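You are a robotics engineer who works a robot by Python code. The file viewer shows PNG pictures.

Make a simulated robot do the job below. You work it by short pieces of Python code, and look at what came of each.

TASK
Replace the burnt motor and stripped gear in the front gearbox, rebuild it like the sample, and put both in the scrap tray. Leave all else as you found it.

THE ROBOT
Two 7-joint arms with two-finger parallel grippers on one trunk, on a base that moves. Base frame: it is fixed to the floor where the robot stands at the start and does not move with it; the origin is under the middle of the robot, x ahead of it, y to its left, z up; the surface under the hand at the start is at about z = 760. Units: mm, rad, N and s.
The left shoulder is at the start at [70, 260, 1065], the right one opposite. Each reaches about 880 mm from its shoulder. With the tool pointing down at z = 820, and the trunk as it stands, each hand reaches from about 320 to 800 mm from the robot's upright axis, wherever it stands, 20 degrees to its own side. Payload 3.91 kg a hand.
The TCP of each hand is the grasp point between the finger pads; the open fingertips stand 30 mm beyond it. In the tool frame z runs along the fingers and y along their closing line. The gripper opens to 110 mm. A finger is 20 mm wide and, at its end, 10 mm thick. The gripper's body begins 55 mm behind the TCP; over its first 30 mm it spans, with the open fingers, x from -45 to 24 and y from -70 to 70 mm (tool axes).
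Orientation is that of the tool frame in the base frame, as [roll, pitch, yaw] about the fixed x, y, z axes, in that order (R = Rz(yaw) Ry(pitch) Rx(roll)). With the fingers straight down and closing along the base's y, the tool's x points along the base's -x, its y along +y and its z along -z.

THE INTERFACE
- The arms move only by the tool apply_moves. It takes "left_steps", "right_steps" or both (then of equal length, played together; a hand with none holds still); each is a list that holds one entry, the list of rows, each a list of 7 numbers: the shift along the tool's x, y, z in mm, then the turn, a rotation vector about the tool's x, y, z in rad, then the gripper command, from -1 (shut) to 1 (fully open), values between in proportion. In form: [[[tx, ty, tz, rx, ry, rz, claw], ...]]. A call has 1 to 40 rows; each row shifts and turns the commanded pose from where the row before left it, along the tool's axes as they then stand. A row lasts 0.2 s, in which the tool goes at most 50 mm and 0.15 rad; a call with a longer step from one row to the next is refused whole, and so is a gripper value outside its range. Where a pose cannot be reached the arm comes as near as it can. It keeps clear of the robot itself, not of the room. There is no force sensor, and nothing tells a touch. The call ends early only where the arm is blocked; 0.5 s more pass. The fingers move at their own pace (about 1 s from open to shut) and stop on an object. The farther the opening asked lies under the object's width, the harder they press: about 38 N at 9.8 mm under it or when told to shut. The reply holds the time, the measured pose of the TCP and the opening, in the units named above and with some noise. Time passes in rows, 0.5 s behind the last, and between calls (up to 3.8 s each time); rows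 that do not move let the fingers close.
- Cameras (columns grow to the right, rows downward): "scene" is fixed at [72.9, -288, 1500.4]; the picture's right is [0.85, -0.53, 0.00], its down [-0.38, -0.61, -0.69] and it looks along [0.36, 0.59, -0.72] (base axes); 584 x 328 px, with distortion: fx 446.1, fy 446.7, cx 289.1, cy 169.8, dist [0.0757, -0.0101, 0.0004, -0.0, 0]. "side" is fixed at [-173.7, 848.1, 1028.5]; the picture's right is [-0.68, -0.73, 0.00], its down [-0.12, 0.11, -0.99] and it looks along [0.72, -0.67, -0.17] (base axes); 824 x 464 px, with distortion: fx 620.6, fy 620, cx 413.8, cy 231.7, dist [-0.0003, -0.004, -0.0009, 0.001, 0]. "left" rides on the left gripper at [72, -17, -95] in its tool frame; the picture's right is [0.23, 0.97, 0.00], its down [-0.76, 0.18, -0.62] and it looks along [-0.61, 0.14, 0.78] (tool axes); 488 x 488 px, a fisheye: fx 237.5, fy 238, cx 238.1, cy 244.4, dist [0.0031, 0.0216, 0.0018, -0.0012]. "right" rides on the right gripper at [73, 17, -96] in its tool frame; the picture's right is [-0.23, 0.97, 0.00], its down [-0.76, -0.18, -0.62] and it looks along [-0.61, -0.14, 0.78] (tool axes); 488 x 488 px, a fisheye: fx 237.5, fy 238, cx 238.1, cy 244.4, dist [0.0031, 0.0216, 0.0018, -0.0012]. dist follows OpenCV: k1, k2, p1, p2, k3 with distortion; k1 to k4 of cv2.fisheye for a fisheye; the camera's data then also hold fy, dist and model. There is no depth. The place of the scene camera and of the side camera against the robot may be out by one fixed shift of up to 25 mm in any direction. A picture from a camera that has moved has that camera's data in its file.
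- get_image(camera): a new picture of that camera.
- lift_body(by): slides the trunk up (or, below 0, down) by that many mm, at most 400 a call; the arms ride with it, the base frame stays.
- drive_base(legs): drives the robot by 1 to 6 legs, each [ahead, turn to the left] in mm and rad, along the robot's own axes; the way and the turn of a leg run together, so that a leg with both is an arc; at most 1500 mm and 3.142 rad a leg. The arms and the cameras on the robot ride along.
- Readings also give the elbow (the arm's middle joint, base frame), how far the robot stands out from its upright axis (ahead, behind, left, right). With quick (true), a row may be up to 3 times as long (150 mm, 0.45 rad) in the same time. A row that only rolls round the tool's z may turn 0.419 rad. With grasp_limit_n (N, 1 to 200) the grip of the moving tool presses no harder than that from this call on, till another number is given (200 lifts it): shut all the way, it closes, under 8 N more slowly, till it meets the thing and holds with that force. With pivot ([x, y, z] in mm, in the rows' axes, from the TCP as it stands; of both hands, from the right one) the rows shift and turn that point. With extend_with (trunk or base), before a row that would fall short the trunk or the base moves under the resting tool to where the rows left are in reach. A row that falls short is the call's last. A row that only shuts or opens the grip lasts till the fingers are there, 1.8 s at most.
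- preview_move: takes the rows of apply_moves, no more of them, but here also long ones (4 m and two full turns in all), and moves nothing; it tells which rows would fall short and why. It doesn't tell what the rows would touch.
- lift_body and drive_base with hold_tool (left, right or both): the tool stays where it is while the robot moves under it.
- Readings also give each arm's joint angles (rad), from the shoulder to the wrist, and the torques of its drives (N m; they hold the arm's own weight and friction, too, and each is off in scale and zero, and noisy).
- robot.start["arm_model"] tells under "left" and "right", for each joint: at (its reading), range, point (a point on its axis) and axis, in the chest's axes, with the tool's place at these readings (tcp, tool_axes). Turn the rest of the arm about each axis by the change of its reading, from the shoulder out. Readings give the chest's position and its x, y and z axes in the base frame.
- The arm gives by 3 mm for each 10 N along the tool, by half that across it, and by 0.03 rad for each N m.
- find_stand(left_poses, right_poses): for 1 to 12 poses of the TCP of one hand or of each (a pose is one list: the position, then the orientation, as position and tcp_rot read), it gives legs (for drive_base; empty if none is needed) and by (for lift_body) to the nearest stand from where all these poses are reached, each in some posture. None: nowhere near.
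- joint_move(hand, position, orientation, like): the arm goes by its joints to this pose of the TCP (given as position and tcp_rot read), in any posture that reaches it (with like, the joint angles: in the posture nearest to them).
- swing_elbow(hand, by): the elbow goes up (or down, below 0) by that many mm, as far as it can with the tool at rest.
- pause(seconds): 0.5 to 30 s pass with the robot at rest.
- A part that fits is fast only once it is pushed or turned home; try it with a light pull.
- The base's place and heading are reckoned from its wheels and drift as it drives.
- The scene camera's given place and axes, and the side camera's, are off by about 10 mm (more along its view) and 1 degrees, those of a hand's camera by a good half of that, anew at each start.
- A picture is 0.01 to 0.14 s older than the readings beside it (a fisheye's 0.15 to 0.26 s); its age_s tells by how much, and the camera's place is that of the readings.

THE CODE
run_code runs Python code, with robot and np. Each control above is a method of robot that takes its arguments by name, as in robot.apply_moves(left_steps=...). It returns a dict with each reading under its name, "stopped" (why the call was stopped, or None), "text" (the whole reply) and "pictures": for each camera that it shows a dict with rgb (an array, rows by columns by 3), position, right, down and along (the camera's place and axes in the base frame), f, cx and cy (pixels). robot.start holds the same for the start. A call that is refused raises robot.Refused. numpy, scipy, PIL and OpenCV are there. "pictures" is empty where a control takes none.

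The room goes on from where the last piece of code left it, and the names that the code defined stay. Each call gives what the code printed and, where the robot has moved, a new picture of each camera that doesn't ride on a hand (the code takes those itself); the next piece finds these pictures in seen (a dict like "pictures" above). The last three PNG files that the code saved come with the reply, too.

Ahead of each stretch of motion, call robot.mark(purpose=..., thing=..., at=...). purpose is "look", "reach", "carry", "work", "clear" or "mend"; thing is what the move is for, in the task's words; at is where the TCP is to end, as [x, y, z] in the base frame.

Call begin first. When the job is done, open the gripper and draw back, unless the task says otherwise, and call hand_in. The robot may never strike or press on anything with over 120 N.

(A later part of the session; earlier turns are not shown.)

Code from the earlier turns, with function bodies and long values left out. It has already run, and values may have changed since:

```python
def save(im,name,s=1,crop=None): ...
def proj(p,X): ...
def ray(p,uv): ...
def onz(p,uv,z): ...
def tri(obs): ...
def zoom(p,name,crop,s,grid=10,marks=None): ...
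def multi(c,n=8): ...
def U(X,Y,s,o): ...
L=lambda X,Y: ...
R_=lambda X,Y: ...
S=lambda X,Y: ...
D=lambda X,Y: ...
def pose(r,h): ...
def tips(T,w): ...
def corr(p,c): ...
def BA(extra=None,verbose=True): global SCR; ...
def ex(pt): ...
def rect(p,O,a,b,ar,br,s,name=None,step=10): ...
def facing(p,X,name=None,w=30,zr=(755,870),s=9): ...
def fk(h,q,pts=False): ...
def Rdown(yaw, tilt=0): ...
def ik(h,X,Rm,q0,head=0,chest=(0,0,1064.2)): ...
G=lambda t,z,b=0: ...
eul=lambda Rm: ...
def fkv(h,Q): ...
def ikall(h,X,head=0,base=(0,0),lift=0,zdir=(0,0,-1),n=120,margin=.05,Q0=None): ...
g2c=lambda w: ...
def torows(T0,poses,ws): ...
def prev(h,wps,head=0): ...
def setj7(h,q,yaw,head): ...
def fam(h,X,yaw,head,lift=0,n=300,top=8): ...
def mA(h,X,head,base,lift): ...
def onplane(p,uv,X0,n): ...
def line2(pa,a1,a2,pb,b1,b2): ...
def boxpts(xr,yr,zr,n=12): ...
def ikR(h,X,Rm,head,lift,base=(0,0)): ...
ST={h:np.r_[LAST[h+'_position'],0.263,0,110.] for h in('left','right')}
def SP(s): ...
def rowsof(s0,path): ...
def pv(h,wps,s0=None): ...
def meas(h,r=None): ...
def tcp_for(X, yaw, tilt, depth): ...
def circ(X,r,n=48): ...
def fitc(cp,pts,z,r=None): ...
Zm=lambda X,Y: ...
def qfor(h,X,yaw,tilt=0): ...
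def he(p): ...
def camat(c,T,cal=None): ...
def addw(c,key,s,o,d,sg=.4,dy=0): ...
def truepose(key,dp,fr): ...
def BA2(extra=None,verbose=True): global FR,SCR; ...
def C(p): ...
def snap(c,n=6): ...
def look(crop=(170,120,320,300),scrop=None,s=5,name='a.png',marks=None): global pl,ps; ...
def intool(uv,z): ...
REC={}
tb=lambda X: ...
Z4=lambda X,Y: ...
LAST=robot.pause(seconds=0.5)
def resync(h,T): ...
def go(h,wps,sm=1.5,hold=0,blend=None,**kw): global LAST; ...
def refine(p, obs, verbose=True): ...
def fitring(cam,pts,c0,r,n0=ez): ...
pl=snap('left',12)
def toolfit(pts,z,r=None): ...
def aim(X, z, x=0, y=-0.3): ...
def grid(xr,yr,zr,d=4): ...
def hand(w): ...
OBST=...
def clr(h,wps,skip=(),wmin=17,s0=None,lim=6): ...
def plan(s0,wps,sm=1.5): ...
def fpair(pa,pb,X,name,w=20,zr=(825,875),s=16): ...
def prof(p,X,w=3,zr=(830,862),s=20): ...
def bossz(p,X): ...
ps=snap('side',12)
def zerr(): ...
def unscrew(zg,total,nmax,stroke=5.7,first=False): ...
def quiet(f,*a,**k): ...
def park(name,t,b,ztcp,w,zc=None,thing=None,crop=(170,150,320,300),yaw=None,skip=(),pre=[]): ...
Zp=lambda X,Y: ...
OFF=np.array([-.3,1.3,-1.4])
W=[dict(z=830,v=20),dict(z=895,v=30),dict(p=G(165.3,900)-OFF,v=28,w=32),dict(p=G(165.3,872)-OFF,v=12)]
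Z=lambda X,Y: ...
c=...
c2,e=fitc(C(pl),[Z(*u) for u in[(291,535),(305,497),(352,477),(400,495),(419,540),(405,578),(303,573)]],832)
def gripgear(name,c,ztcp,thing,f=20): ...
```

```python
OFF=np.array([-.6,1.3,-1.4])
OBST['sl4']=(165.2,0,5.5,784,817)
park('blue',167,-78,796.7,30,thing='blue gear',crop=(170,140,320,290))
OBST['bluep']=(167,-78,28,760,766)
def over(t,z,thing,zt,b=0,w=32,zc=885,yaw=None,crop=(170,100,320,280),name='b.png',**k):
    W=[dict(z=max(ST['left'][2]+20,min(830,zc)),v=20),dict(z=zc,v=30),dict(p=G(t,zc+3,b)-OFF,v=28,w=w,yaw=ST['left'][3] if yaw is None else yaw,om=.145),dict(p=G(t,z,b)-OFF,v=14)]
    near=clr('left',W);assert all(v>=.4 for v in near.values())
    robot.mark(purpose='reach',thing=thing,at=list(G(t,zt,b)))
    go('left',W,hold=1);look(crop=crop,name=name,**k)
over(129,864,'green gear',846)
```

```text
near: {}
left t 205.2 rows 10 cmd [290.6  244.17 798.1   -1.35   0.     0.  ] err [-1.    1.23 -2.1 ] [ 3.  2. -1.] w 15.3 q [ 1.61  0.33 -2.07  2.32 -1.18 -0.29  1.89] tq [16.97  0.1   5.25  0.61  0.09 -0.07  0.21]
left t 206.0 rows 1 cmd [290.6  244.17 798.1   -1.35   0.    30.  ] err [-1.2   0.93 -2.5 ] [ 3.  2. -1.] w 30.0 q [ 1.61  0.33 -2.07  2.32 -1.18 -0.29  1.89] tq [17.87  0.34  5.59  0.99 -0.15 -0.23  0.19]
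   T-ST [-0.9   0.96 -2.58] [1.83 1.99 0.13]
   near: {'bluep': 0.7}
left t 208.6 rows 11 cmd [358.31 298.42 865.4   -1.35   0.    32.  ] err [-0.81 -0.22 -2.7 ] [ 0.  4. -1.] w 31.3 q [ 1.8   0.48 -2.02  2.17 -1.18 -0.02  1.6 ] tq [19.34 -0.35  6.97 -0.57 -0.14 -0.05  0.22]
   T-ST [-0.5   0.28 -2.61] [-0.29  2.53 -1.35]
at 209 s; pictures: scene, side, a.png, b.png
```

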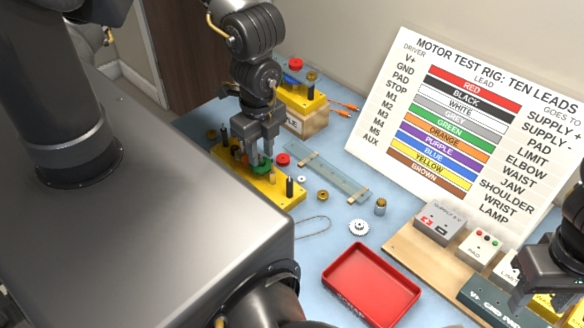

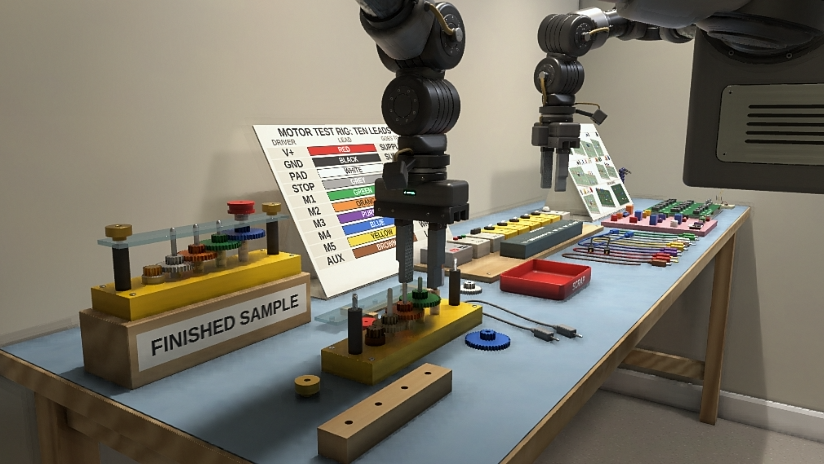

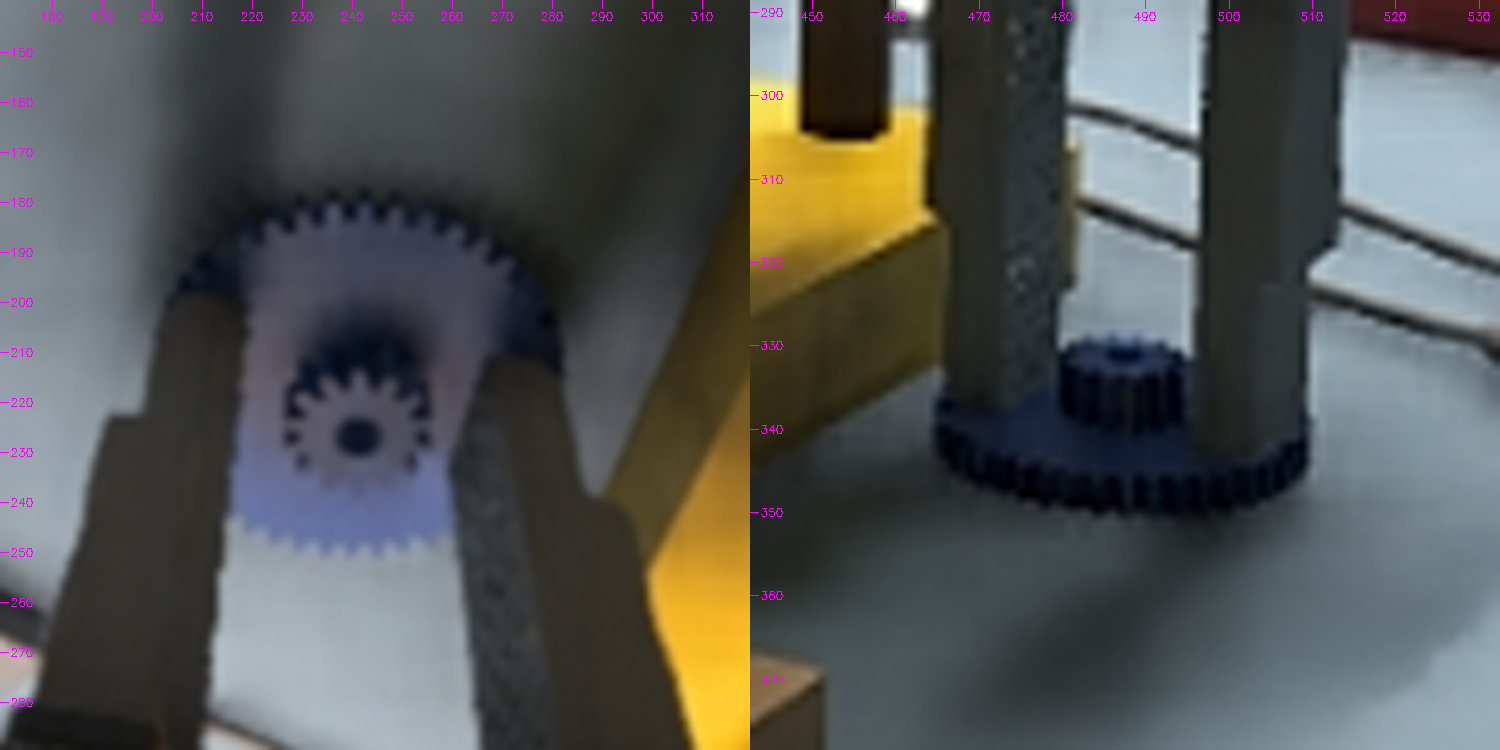

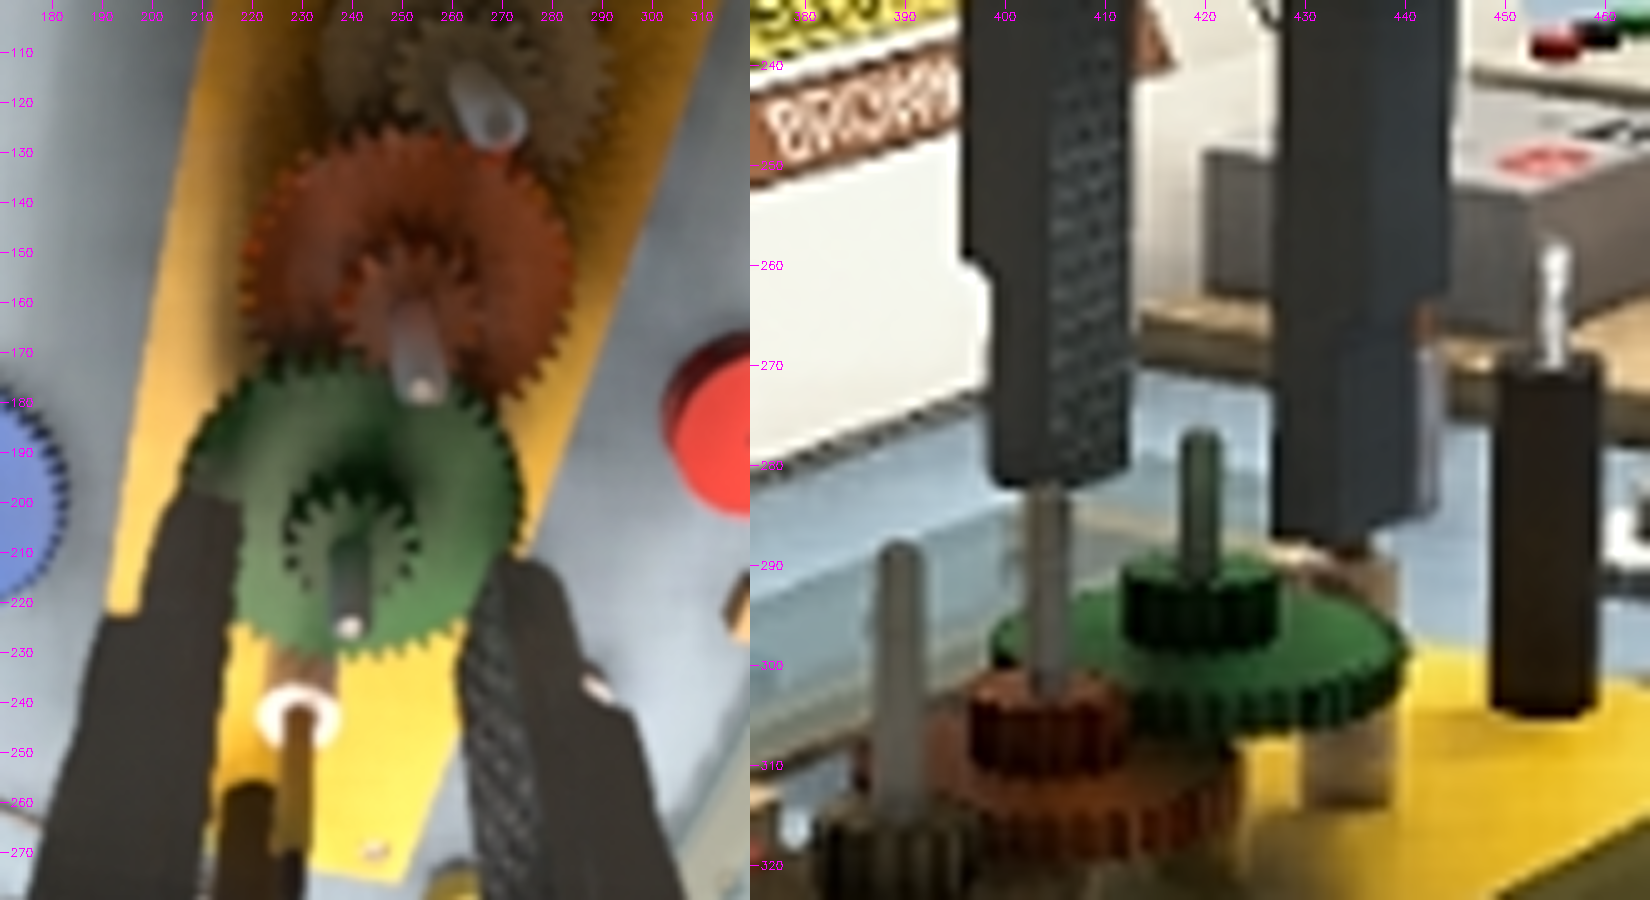

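```python
Z=lambda X,Y:U(X,Y,5,(170,100))
c,e=fitc(C(pl),[Z(*u) for u in[(180,490),(215,410),(300,362),(460,398),(507,455),(524,520),(462,630),(370,660),(295,654),(236,630)]],815);print(tb(np.r_[c[:2],0]),c[2],e)
c2,e=fitc(C(pl),[Z(*u) for u in[(283,545),(300,503),(348,485),(398,502),(420,548),(407,585),(297,580)]],825);print(tb(np.r_[c2[:2],0]),c2[2],e)
print(tb(onz(C(pl),Z(349,624),842.5)),tb(onz(C(pl),Z(422,388),842.5)),tb(onz(C(pl),Z(498,122),842.5)),tb(onz(C(pl),Z(374,851),784.8)))
gripgear('green',(c+c2)/2,846.2,'green gear')
```

```text
[130.45  -0.75   0.  ] 25.589709719010383 0.6548865881556445
[128.53  -0.72   0.  ] 9.63399524477761 0.3707820812078815
[129.39  -1.02 842.5 ] [ 96.04  -0.43 842.5 ] [ 64.78  -0.58 842.5 ] [225.93  27.45 784.8 ]
   near: {'green': 2.4}
left t 209.8 rows 5 cmd [357.99 298.89 848.81  -1.35   0.    30.  ] err [-2.49  1.51 -2.81] [-1.  6.  0.] w 29.6 q [ 1.76  0.48 -2.04  2.15 -1.17 -0.06  1.58] tq [19.51 -0.15  6.44 -0.65 -0.06 -0.06  0.18]
left t 211.3 rows 1 cmd [357.99 298.89 848.81  -1.35   0.     0.  ] err [-2.79  1.91 -3.11] [-2.  0. -2.] w 15.3 q [ 1.76  0.49 -2.04  2.16 -1.16 -0.06  1.58] tq [19.6  -0.33  6.47 -0.9  -0.16  0.01  0.16]
   T-ST [-1.98  2.72 -2.51] [-2.89 -1.26 -1.86]
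left t 212.6 rows 6 cmd [357.99 298.89 860.81  -1.35   0.     0.  ] err [ 0.31  1.61 -2.61] [-2.  0. -4.] w 15.2 q [ 1.78  0.49 -2.02  2.17 -1.18 -0.04  1.59] tq [19.92  0.32  6.73 -1.05 -0.13  0.03  0.16]
   T-ST [-0.42  1.66 -2.2 ] [-2.55 -0.7  -2.69]
at 213 s; pictures: scene, side, a.png, b.png
```

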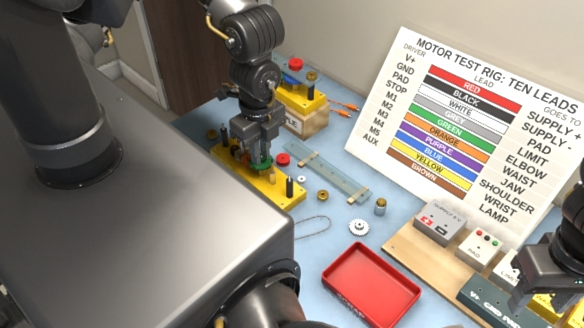

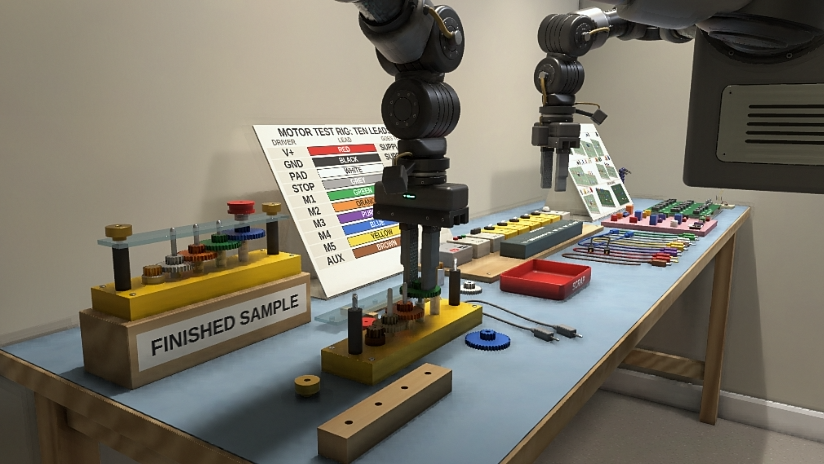

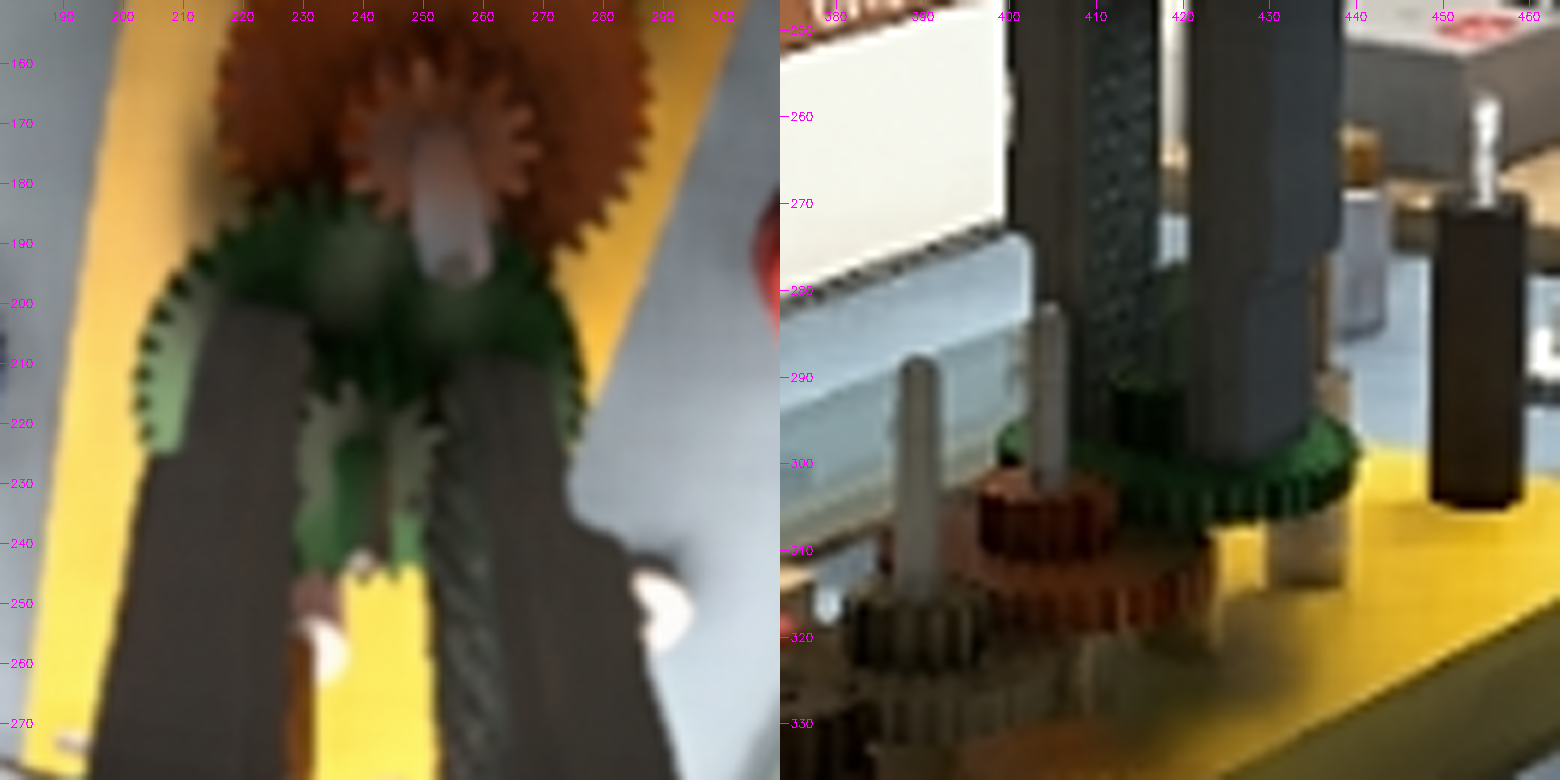

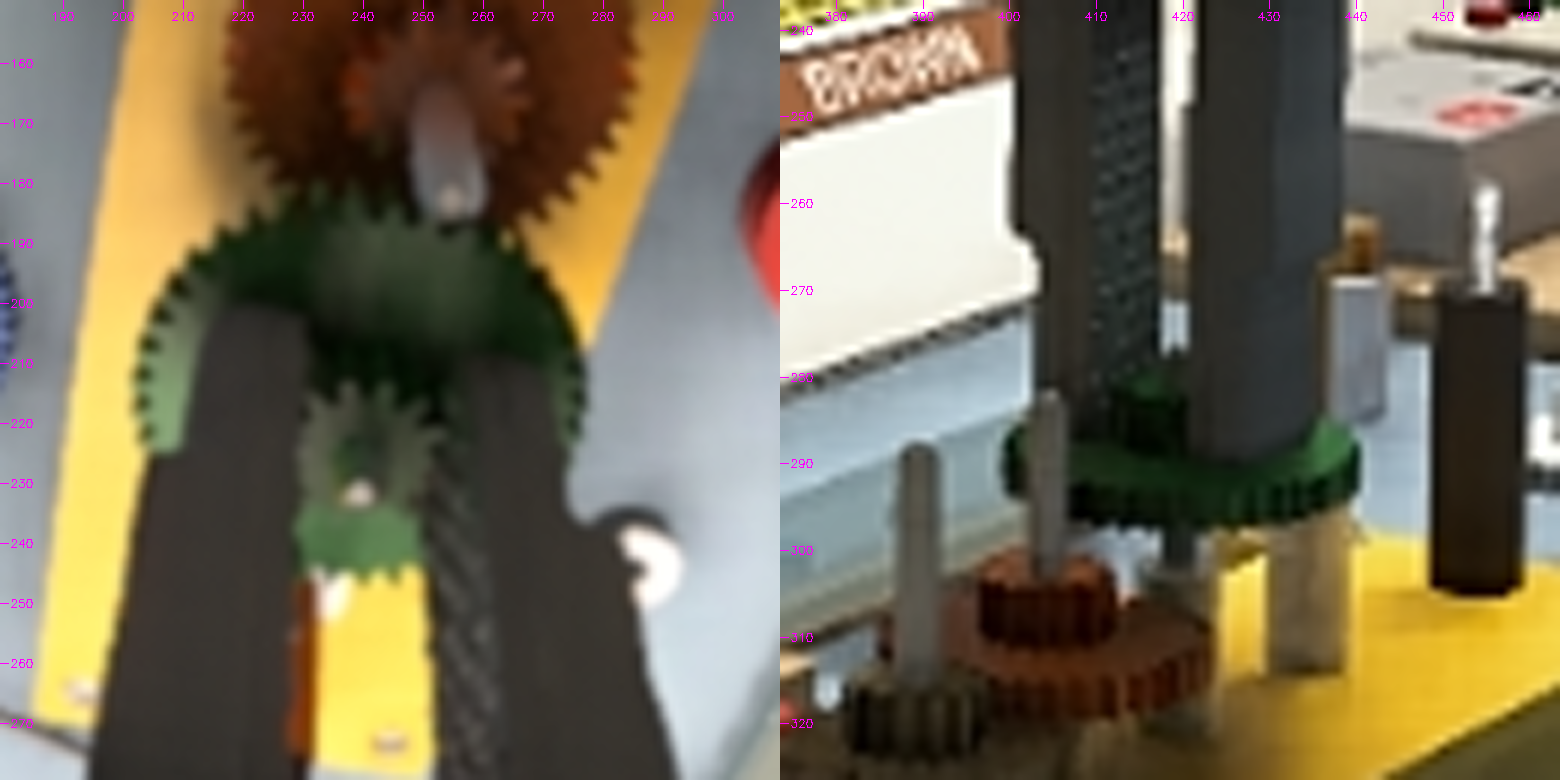

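```python
go('left',[dict(d=(0,0,31),v=8)],sm=1,hold=1)
look(crop=(180,150,310,280),s=6,name='b.png');REC['green']['clear']=dict(ST=ST['left'].copy(),pl=pl,ps=ps)
del OBST['green'];OBST['sl3']=(129,0,5.5,784,809)
```

```text
left t 213.9 rows 6 cmd [357.99 298.89 891.81  -1.35   0.     0.  ] err [-0.99  0.61 -2.01] [-2.  0. -2.] w 15.2 q [ 1.87  0.5  -2.01  2.21 -1.18  0.04  1.62] tq [18.84 -0.11  6.69 -0.99 -0.18 -0.01  0.19]
   T-ST [-0.99  0.9  -1.45] [-2.   -0.29 -2.02]
at 214 s; pictures: scene, side, b.png
```

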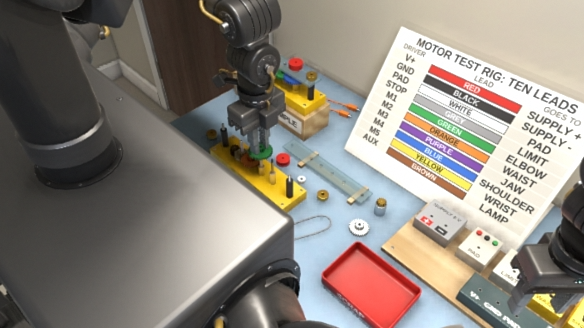

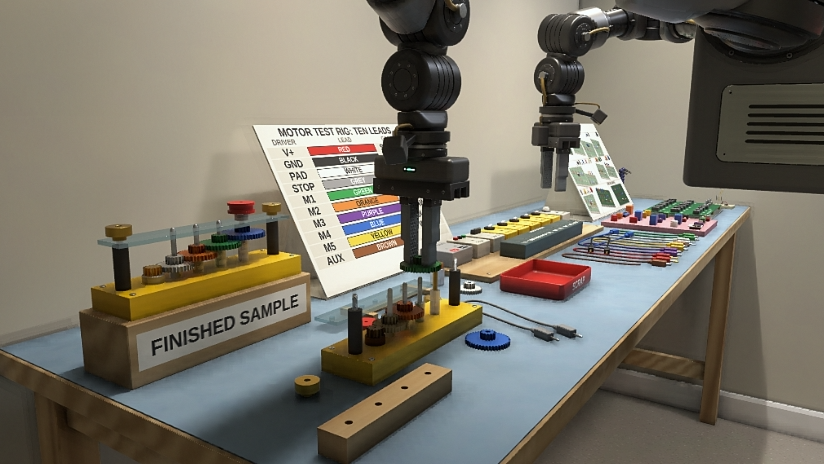

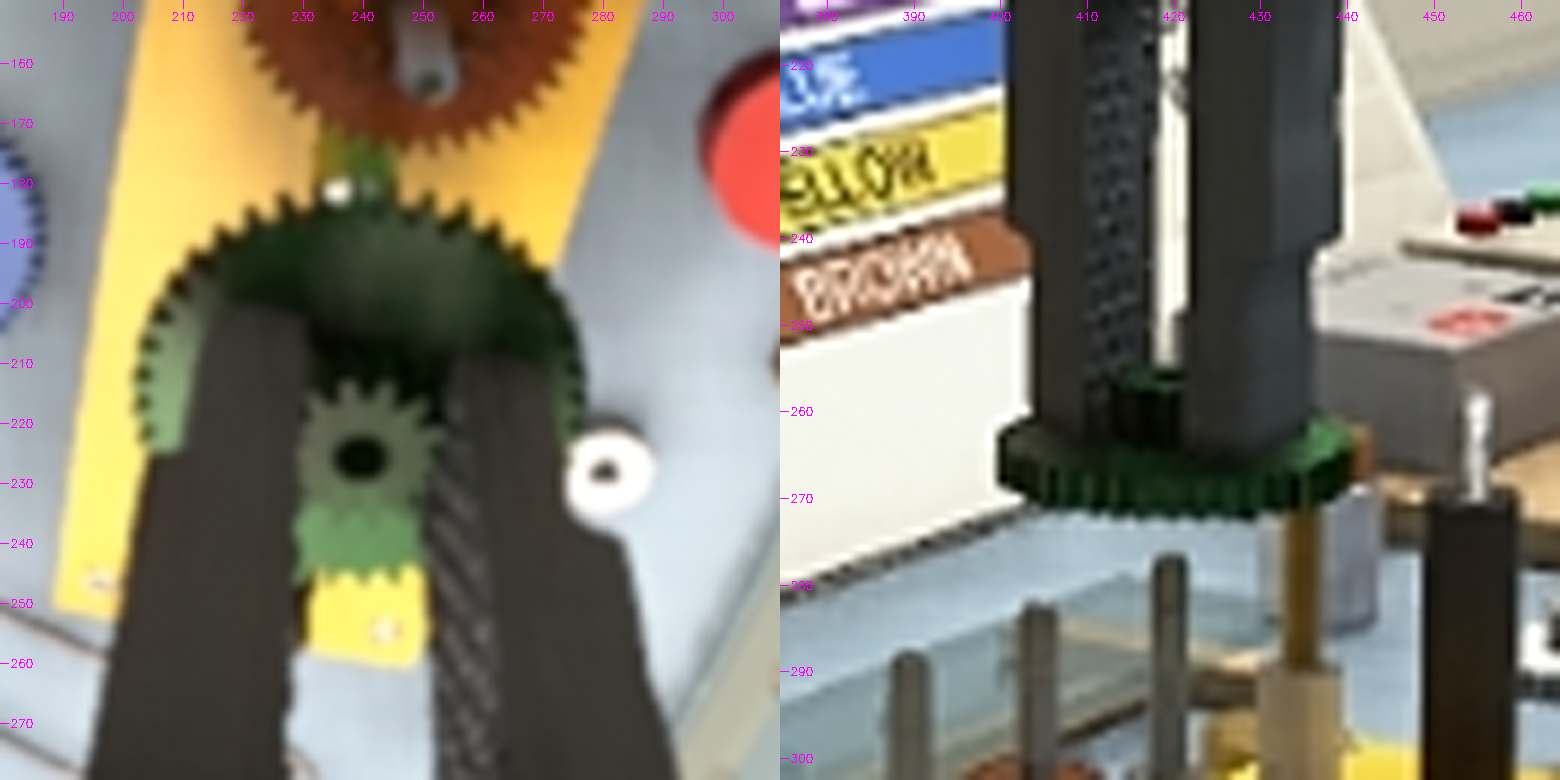

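```python
OFF=np.array([-.9,1.1,-2.0])
park('green',103,-78,797.1,30,thing='green gear',crop=(170,140,320,290))
OBST['greenp']=(103,-78,26,760,766)
over(95.4,856,'orange gear',838,zc=882)
```

```text
near: {}
left t 216.0 rows 9 cmd [276.8  306.8  799.1   -1.35   0.     0.  ] err [-0.9  1.8 -2.2] [-2.  0. -2.] w 15.2 q [ 1.61  0.54 -2.1   2.37 -1.17 -0.33  1.71] tq [17.67  0.32  5.66  1.   -0.12 -0.07  0.16]
left t 216.6 rows 1 cmd [276.8  306.8  799.1   -1.35   0.    30.  ] err [-0.8  1.7 -2.3] [-2.  0. -2.] w 30.2 q [ 1.61  0.54 -2.1   2.37 -1.17 -0.33  1.71] tq [17.6   0.66  5.18  1.19 -0.14 -0.01  0.23]
   T-ST [-0.75  2.16 -1.77] [-1.56 -0.09 -1.06]
   near: {'greenp': 1.1}
left t 219.0 rows 11 cmd [351.21 331.39 858.    -1.35   0.    32.  ] err [-1.71  1.91 -1.4 ] [ 4. -2. -1.] w 31.6 q [ 1.8   0.58 -2.05  2.18 -1.18 -0.04  1.51] tq [18.69 -0.53  6.64 -0.77 -0.08 -0.11  0.23]
   T-ST [-1.77  2.24 -1.29] [ 4.46 -3.2  -0.07]
at 219 s; pictures: scene, side, a.png, b.png
```

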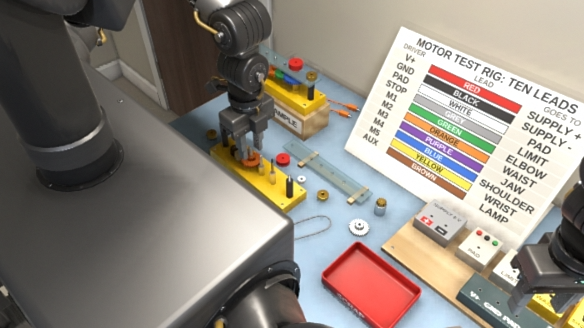

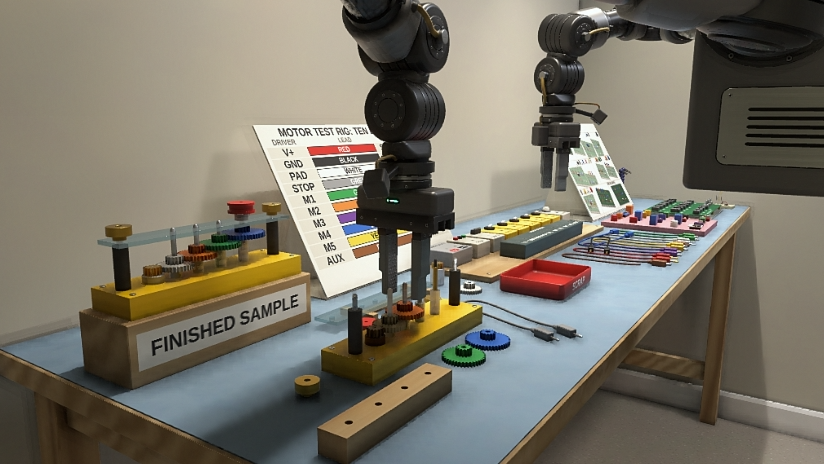

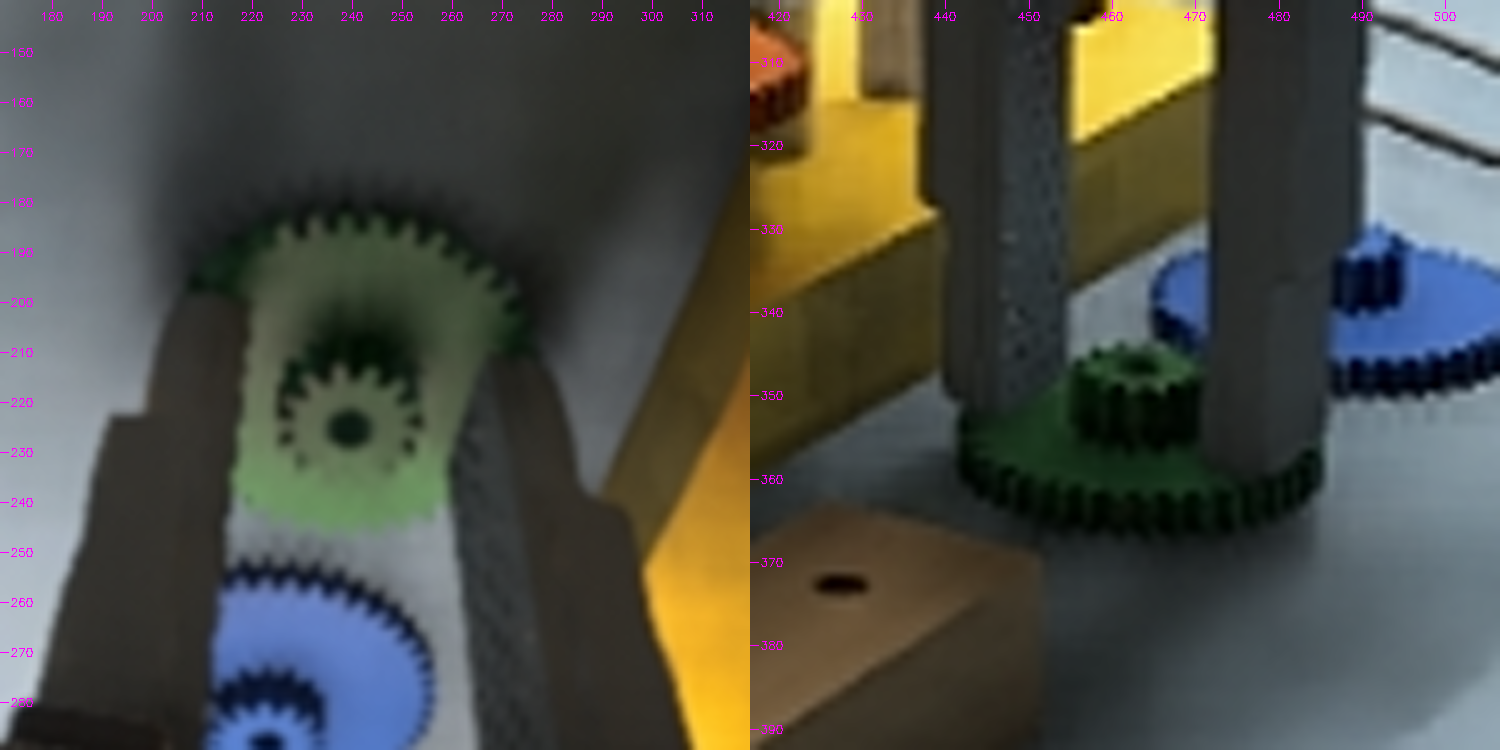

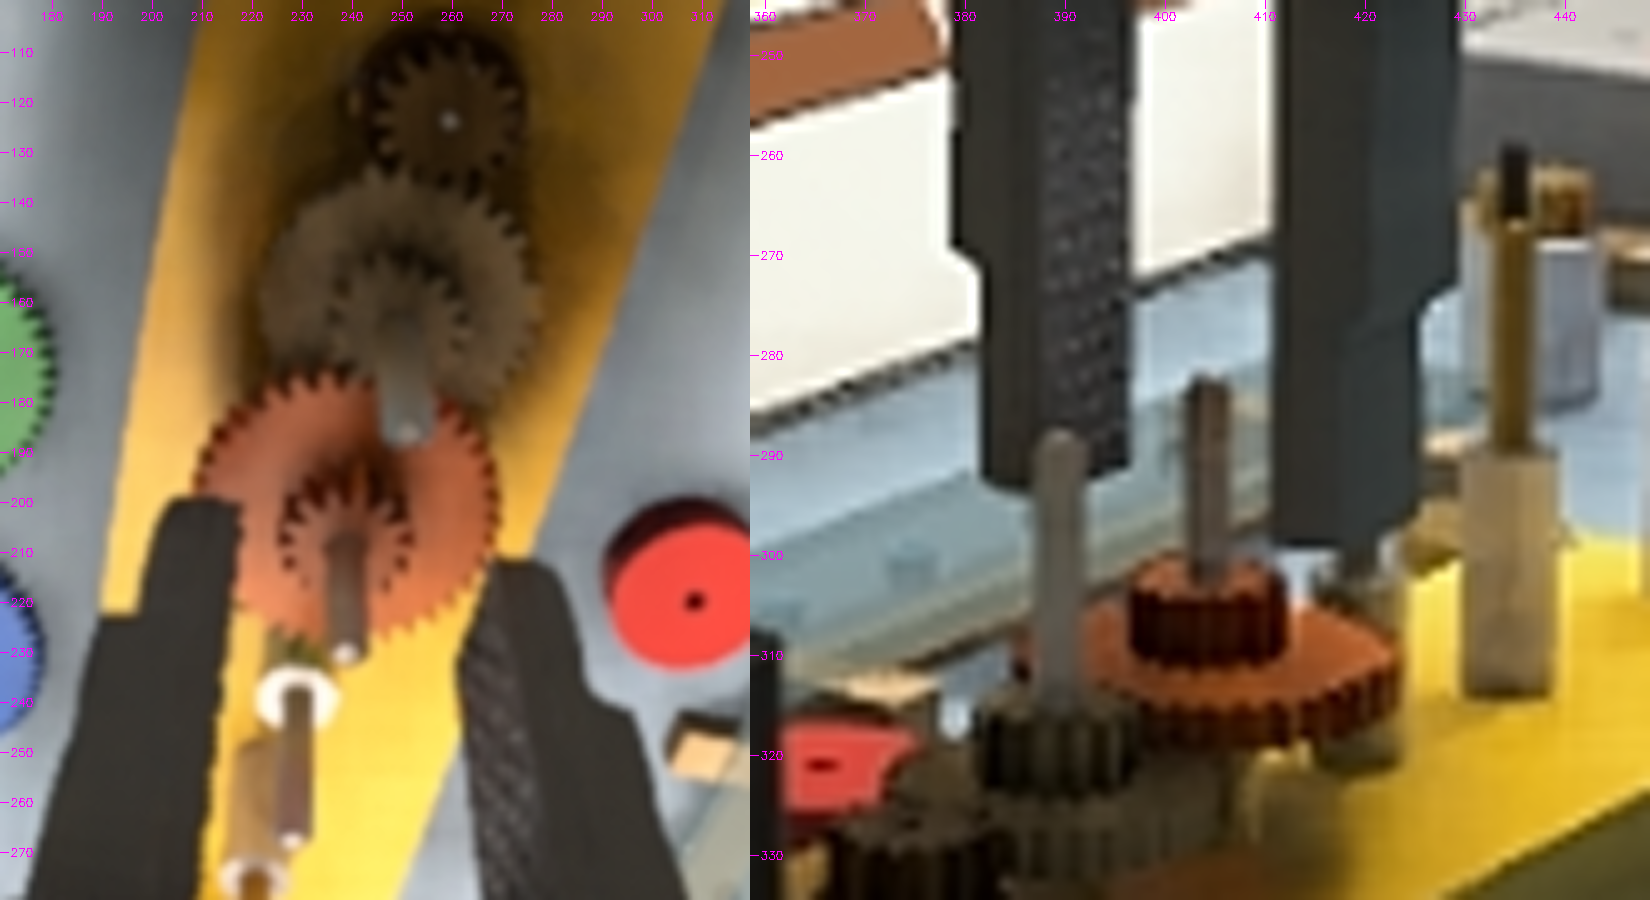

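```python
c2,e=fitc(C(pl),[Z(*u) for u in[(279,542),(295,500),(344,481),(393,498),(414,543),(402,583),(293,577)]],817);print(tb(np.r_[c2[:2],0]),c2[2],e)
tip=onz(C(pl),Z(346,652),842.5)
print(tb(tip),tb(onz(C(pl),Z(407,433),842.5)),tb(onz(C(pl),Z(293,840),842.5)),tb(onz(C(pl),Z(450,120),801.8)))
VIEW={'orange':pl}
gripgear('orange',(c2[:2]+tip[:2])/2,838.2,'orange gear')
go('left',[dict(d=(0,0,39),v=8)],sm=1,hold=1)
look(crop=(180,150,310,280),s=6,name='c.png');REC['orange']['clear']=dict(ST=ST['left'].copy(),pl=pl,ps=ps)
del OBST['orange'];OBST['sl2']=(95.4,0,5.5,784,801)
```

```text
[93.19 -1.4   0.  ] 9.722486714358974 0.5229561681147867
[ 93.43  -1.8  842.5 ] [ 63.2   -2.06 842.5 ] [126.7   -1.64 842.5 ] [ 35.45  -1.08 801.8 ]
   near: {'orange': 0.5}
left t 220.3 rows 5 cmd [350.45 332.02 839.49  -1.35   0.    30.  ] err [-1.05  2.28 -0.39] [ 4. -2. -1.] w 29.7 q [ 1.76  0.57 -2.06  2.16 -1.16 -0.08  1.49] tq [18.08  0.52  5.83 -0.28 -0.06 -0.12  0.14]
left t 221.7 rows 1 cmd [350.45 332.02 839.49  -1.35   0.     0.  ] err [-0.85  2.08 -0.29] [ 4.  0. -1.] w 15.7 q [ 1.76  0.57 -2.06  2.16 -1.16 -0.08  1.49] tq [17.61 -0.31  6.51 -0.76 -0.07  0.01  0.17]
   T-ST [-0.54  2.36 -0.97] [ 3.94 -0.19 -0.77]
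left t 223.0 rows 6 cmd [350.45 332.02 851.49  -1.35   0.     0.  ] err [-1.25  2.08 -1.99] [ 4.  0. -1.] w 15.7 q [ 1.78  0.58 -2.05  2.17 -1.18 -0.06  1.5 ] tq [19.2  -0.58  6.51 -0.97 -0.17 -0.05  0.2 ]
   T-ST [-1.01  2.08 -2.2 ] [ 3.71  1.24 -1.22]
left t 224.7 rows 7 cmd [350.45 332.02 890.49  -1.35   0.     0.  ] err [-0.15  0.98 -2.69] [ 4.  0. -1.] w 15.7 q [ 1.87  0.59 -2.02  2.21 -1.2   0.04  1.53] tq [19.4  -0.31  6.73 -1.4  -0.23  0.07  0.17]
   T-ST [-0.75  1.48 -3.27] [ 4.36  0.5  -1.38]
at 225 s; pictures: scene, side, a.png, b.png, c.png
```

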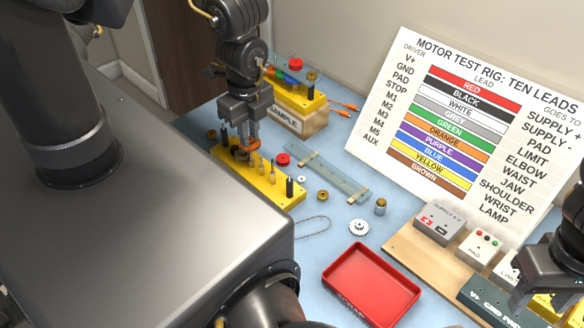

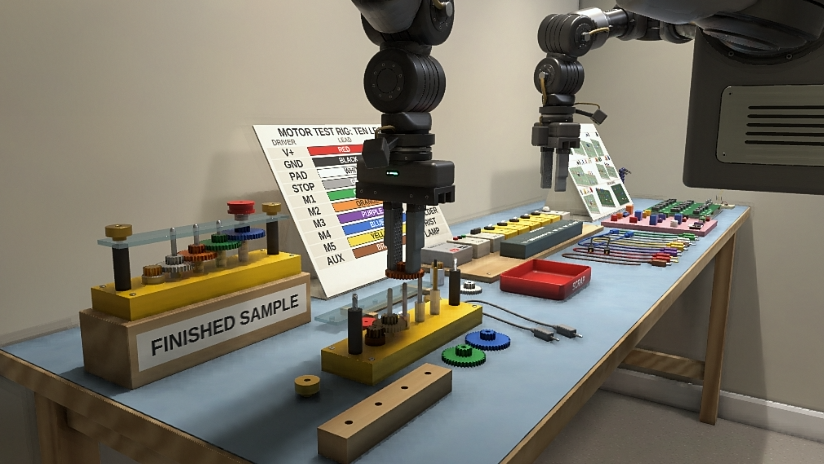

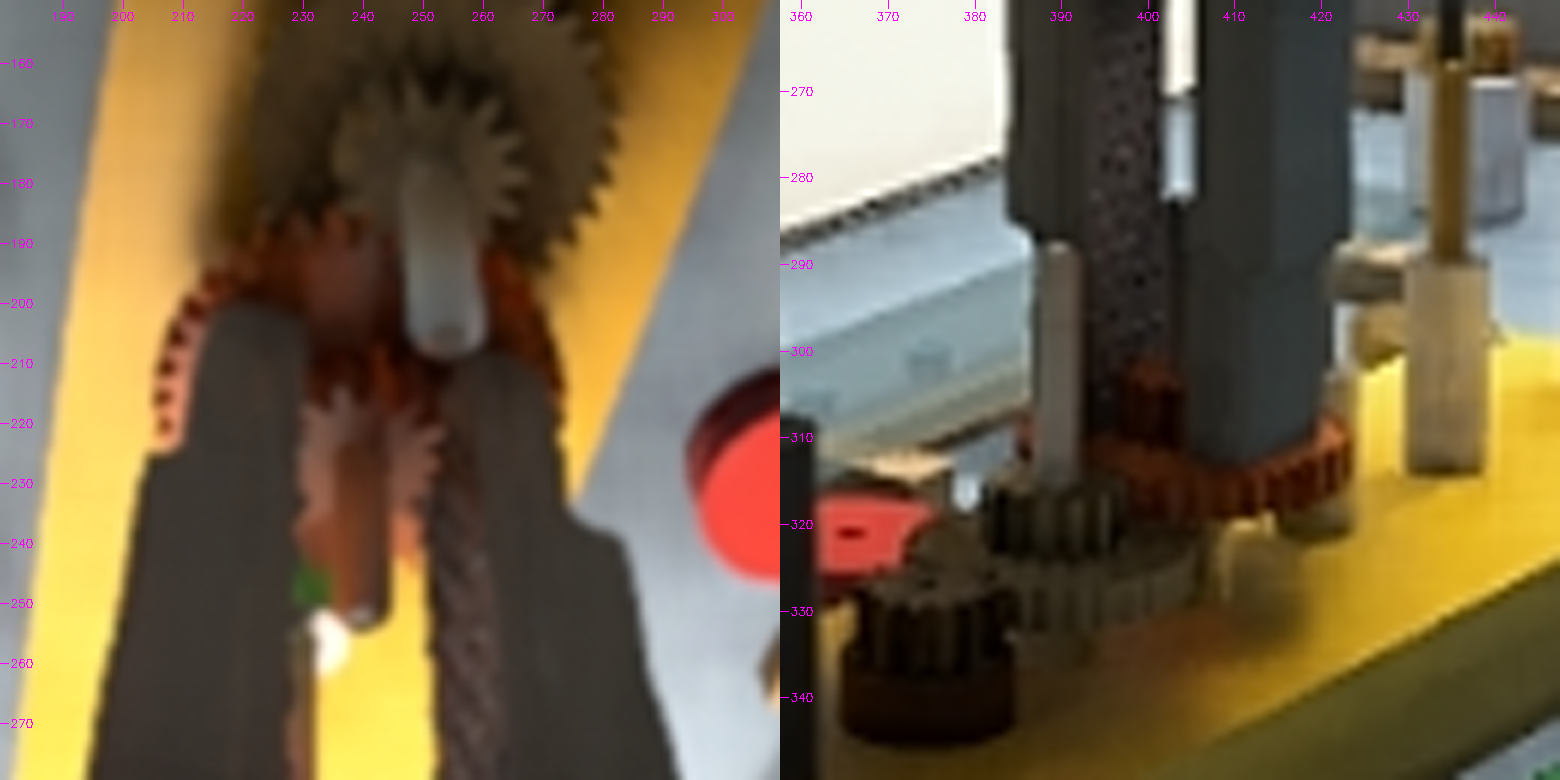

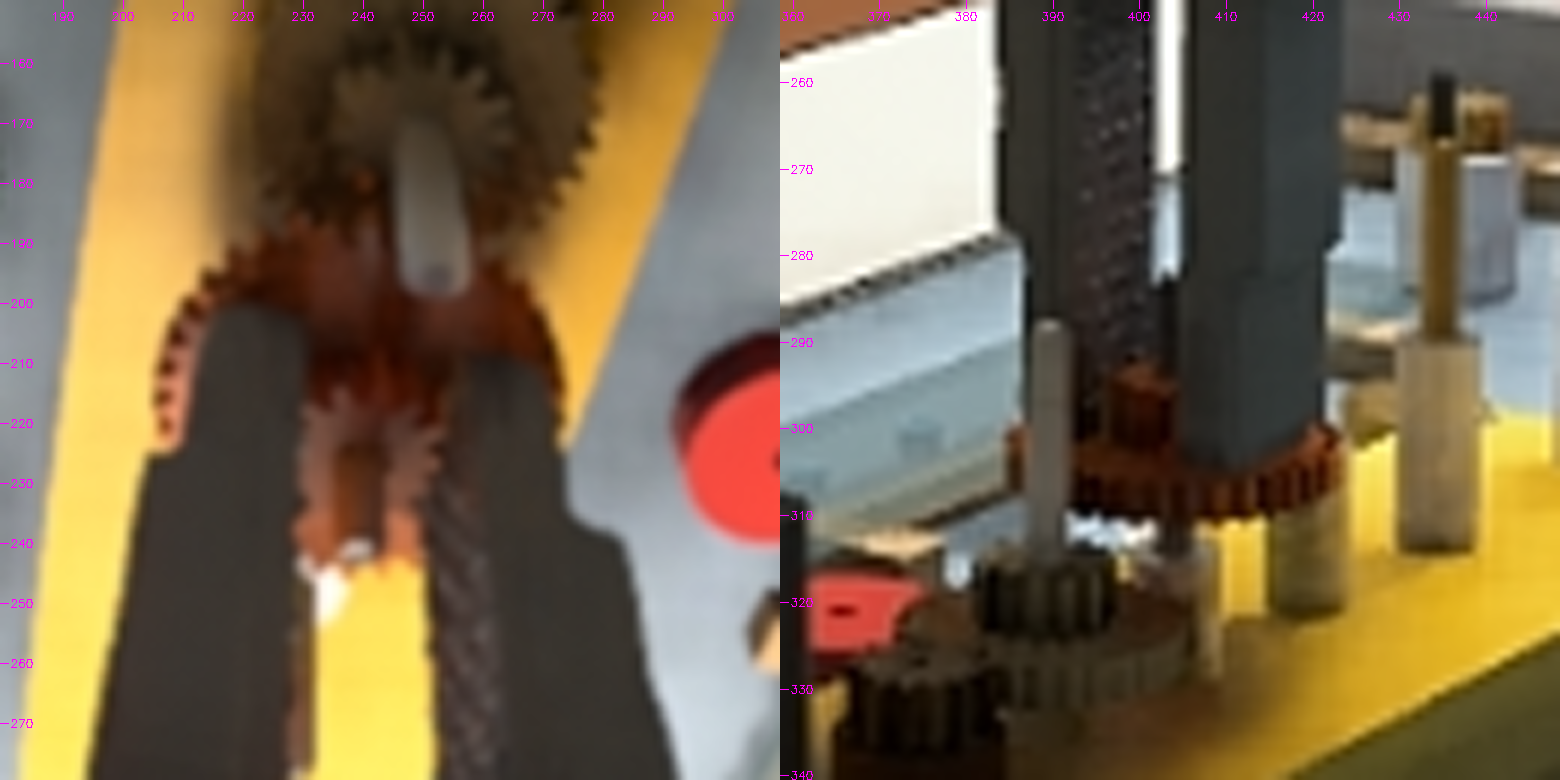

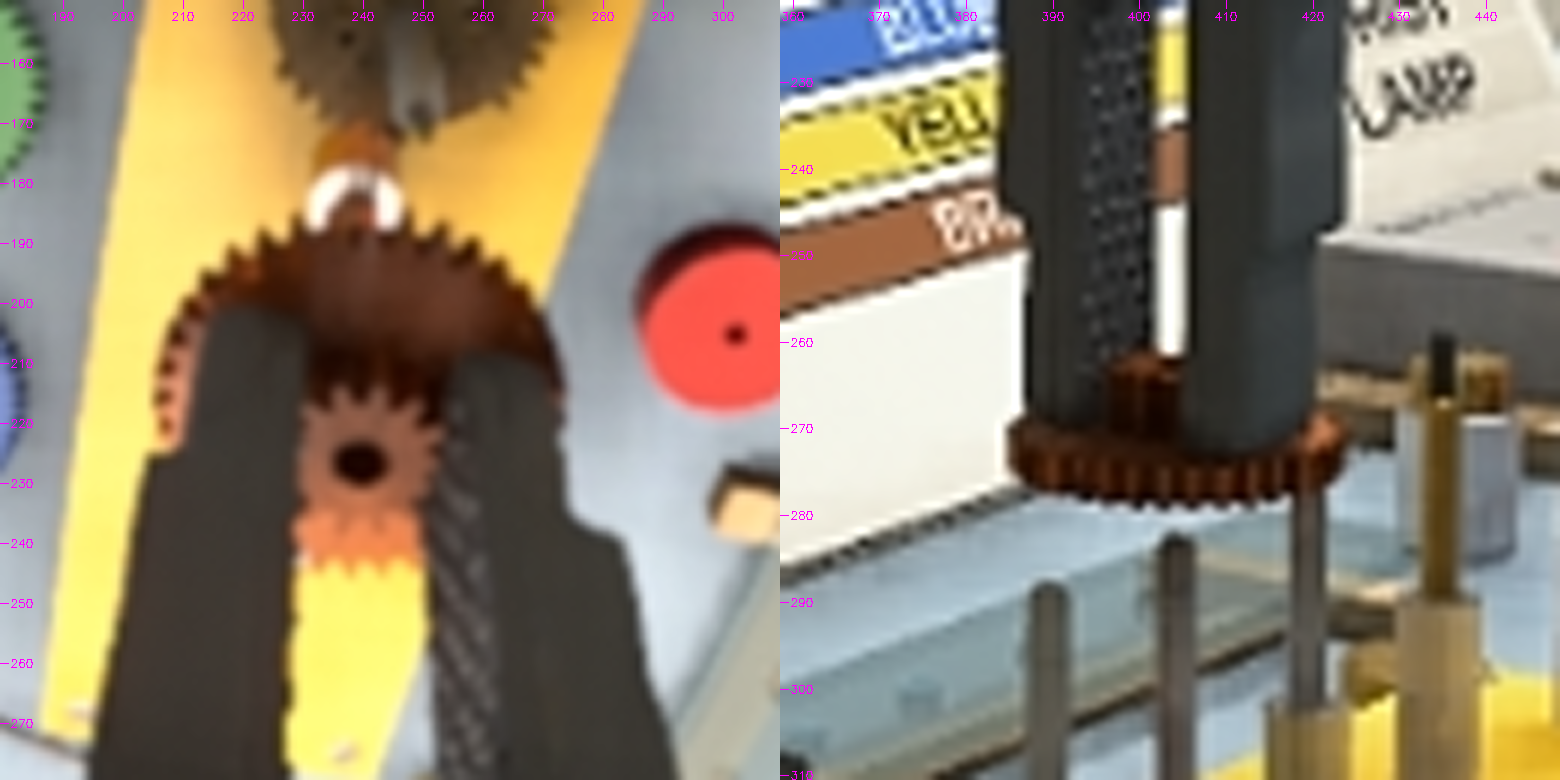

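```python
OFF=np.array([-.9,1.6,-2.0])
park('orange',52,78,797.0,30,thing='orange gear',crop=(170,140,320,290),zc=893)
OBST['orangep']=(52,78,24,760,766)
over(64.7,848,'stripped gear',830,zc=882)
```

```text
near: {}
left t 226.6 rows 9 cmd [417.73 390.41 799.    -1.35   0.     0.  ] err [-0.83  1.99 -0.8 ] [-2. -2. -3.] w 15.7 q [ 1.68  0.59 -2.1   1.79 -1.09 -0.02  1.13] tq [21.03  0.62  7.06 -0.71 -0.11 -0.09  0.25]
left t 227.4 rows 1 cmd [417.73 390.41 799.    -1.35   0.    30.  ] err [-0.73  2.09 -1.  ] [-2. -2. -3.] w 30.9 q [ 1.68  0.59 -2.1   1.79 -1.09 -0.01  1.13] tq [21.45 -0.35  6.93 -0.79 -0.2  -0.03  0.21]
   T-ST [-1.05  2.11 -1.11] [-1.72 -2.17 -1.7 ]
   near: {'orangep': 1.0}
left t 229.9 rows 12 cmd [344.45 360.84 850.    -1.35   0.    32.  ] err [ 0.05  2.76 -2.8 ] [1. 1. 0.] w 31.6 q [ 1.78  0.66 -2.07  2.17 -1.18 -0.06  1.41] tq [19.31 -0.6   6.21 -0.76 -0.05 -0.12  0.16]
   T-ST [-0.34  2.85 -2.21] [ 0.87  0.93 -0.38]
at 230 s; pictures: scene, side, a.png, b.png
```

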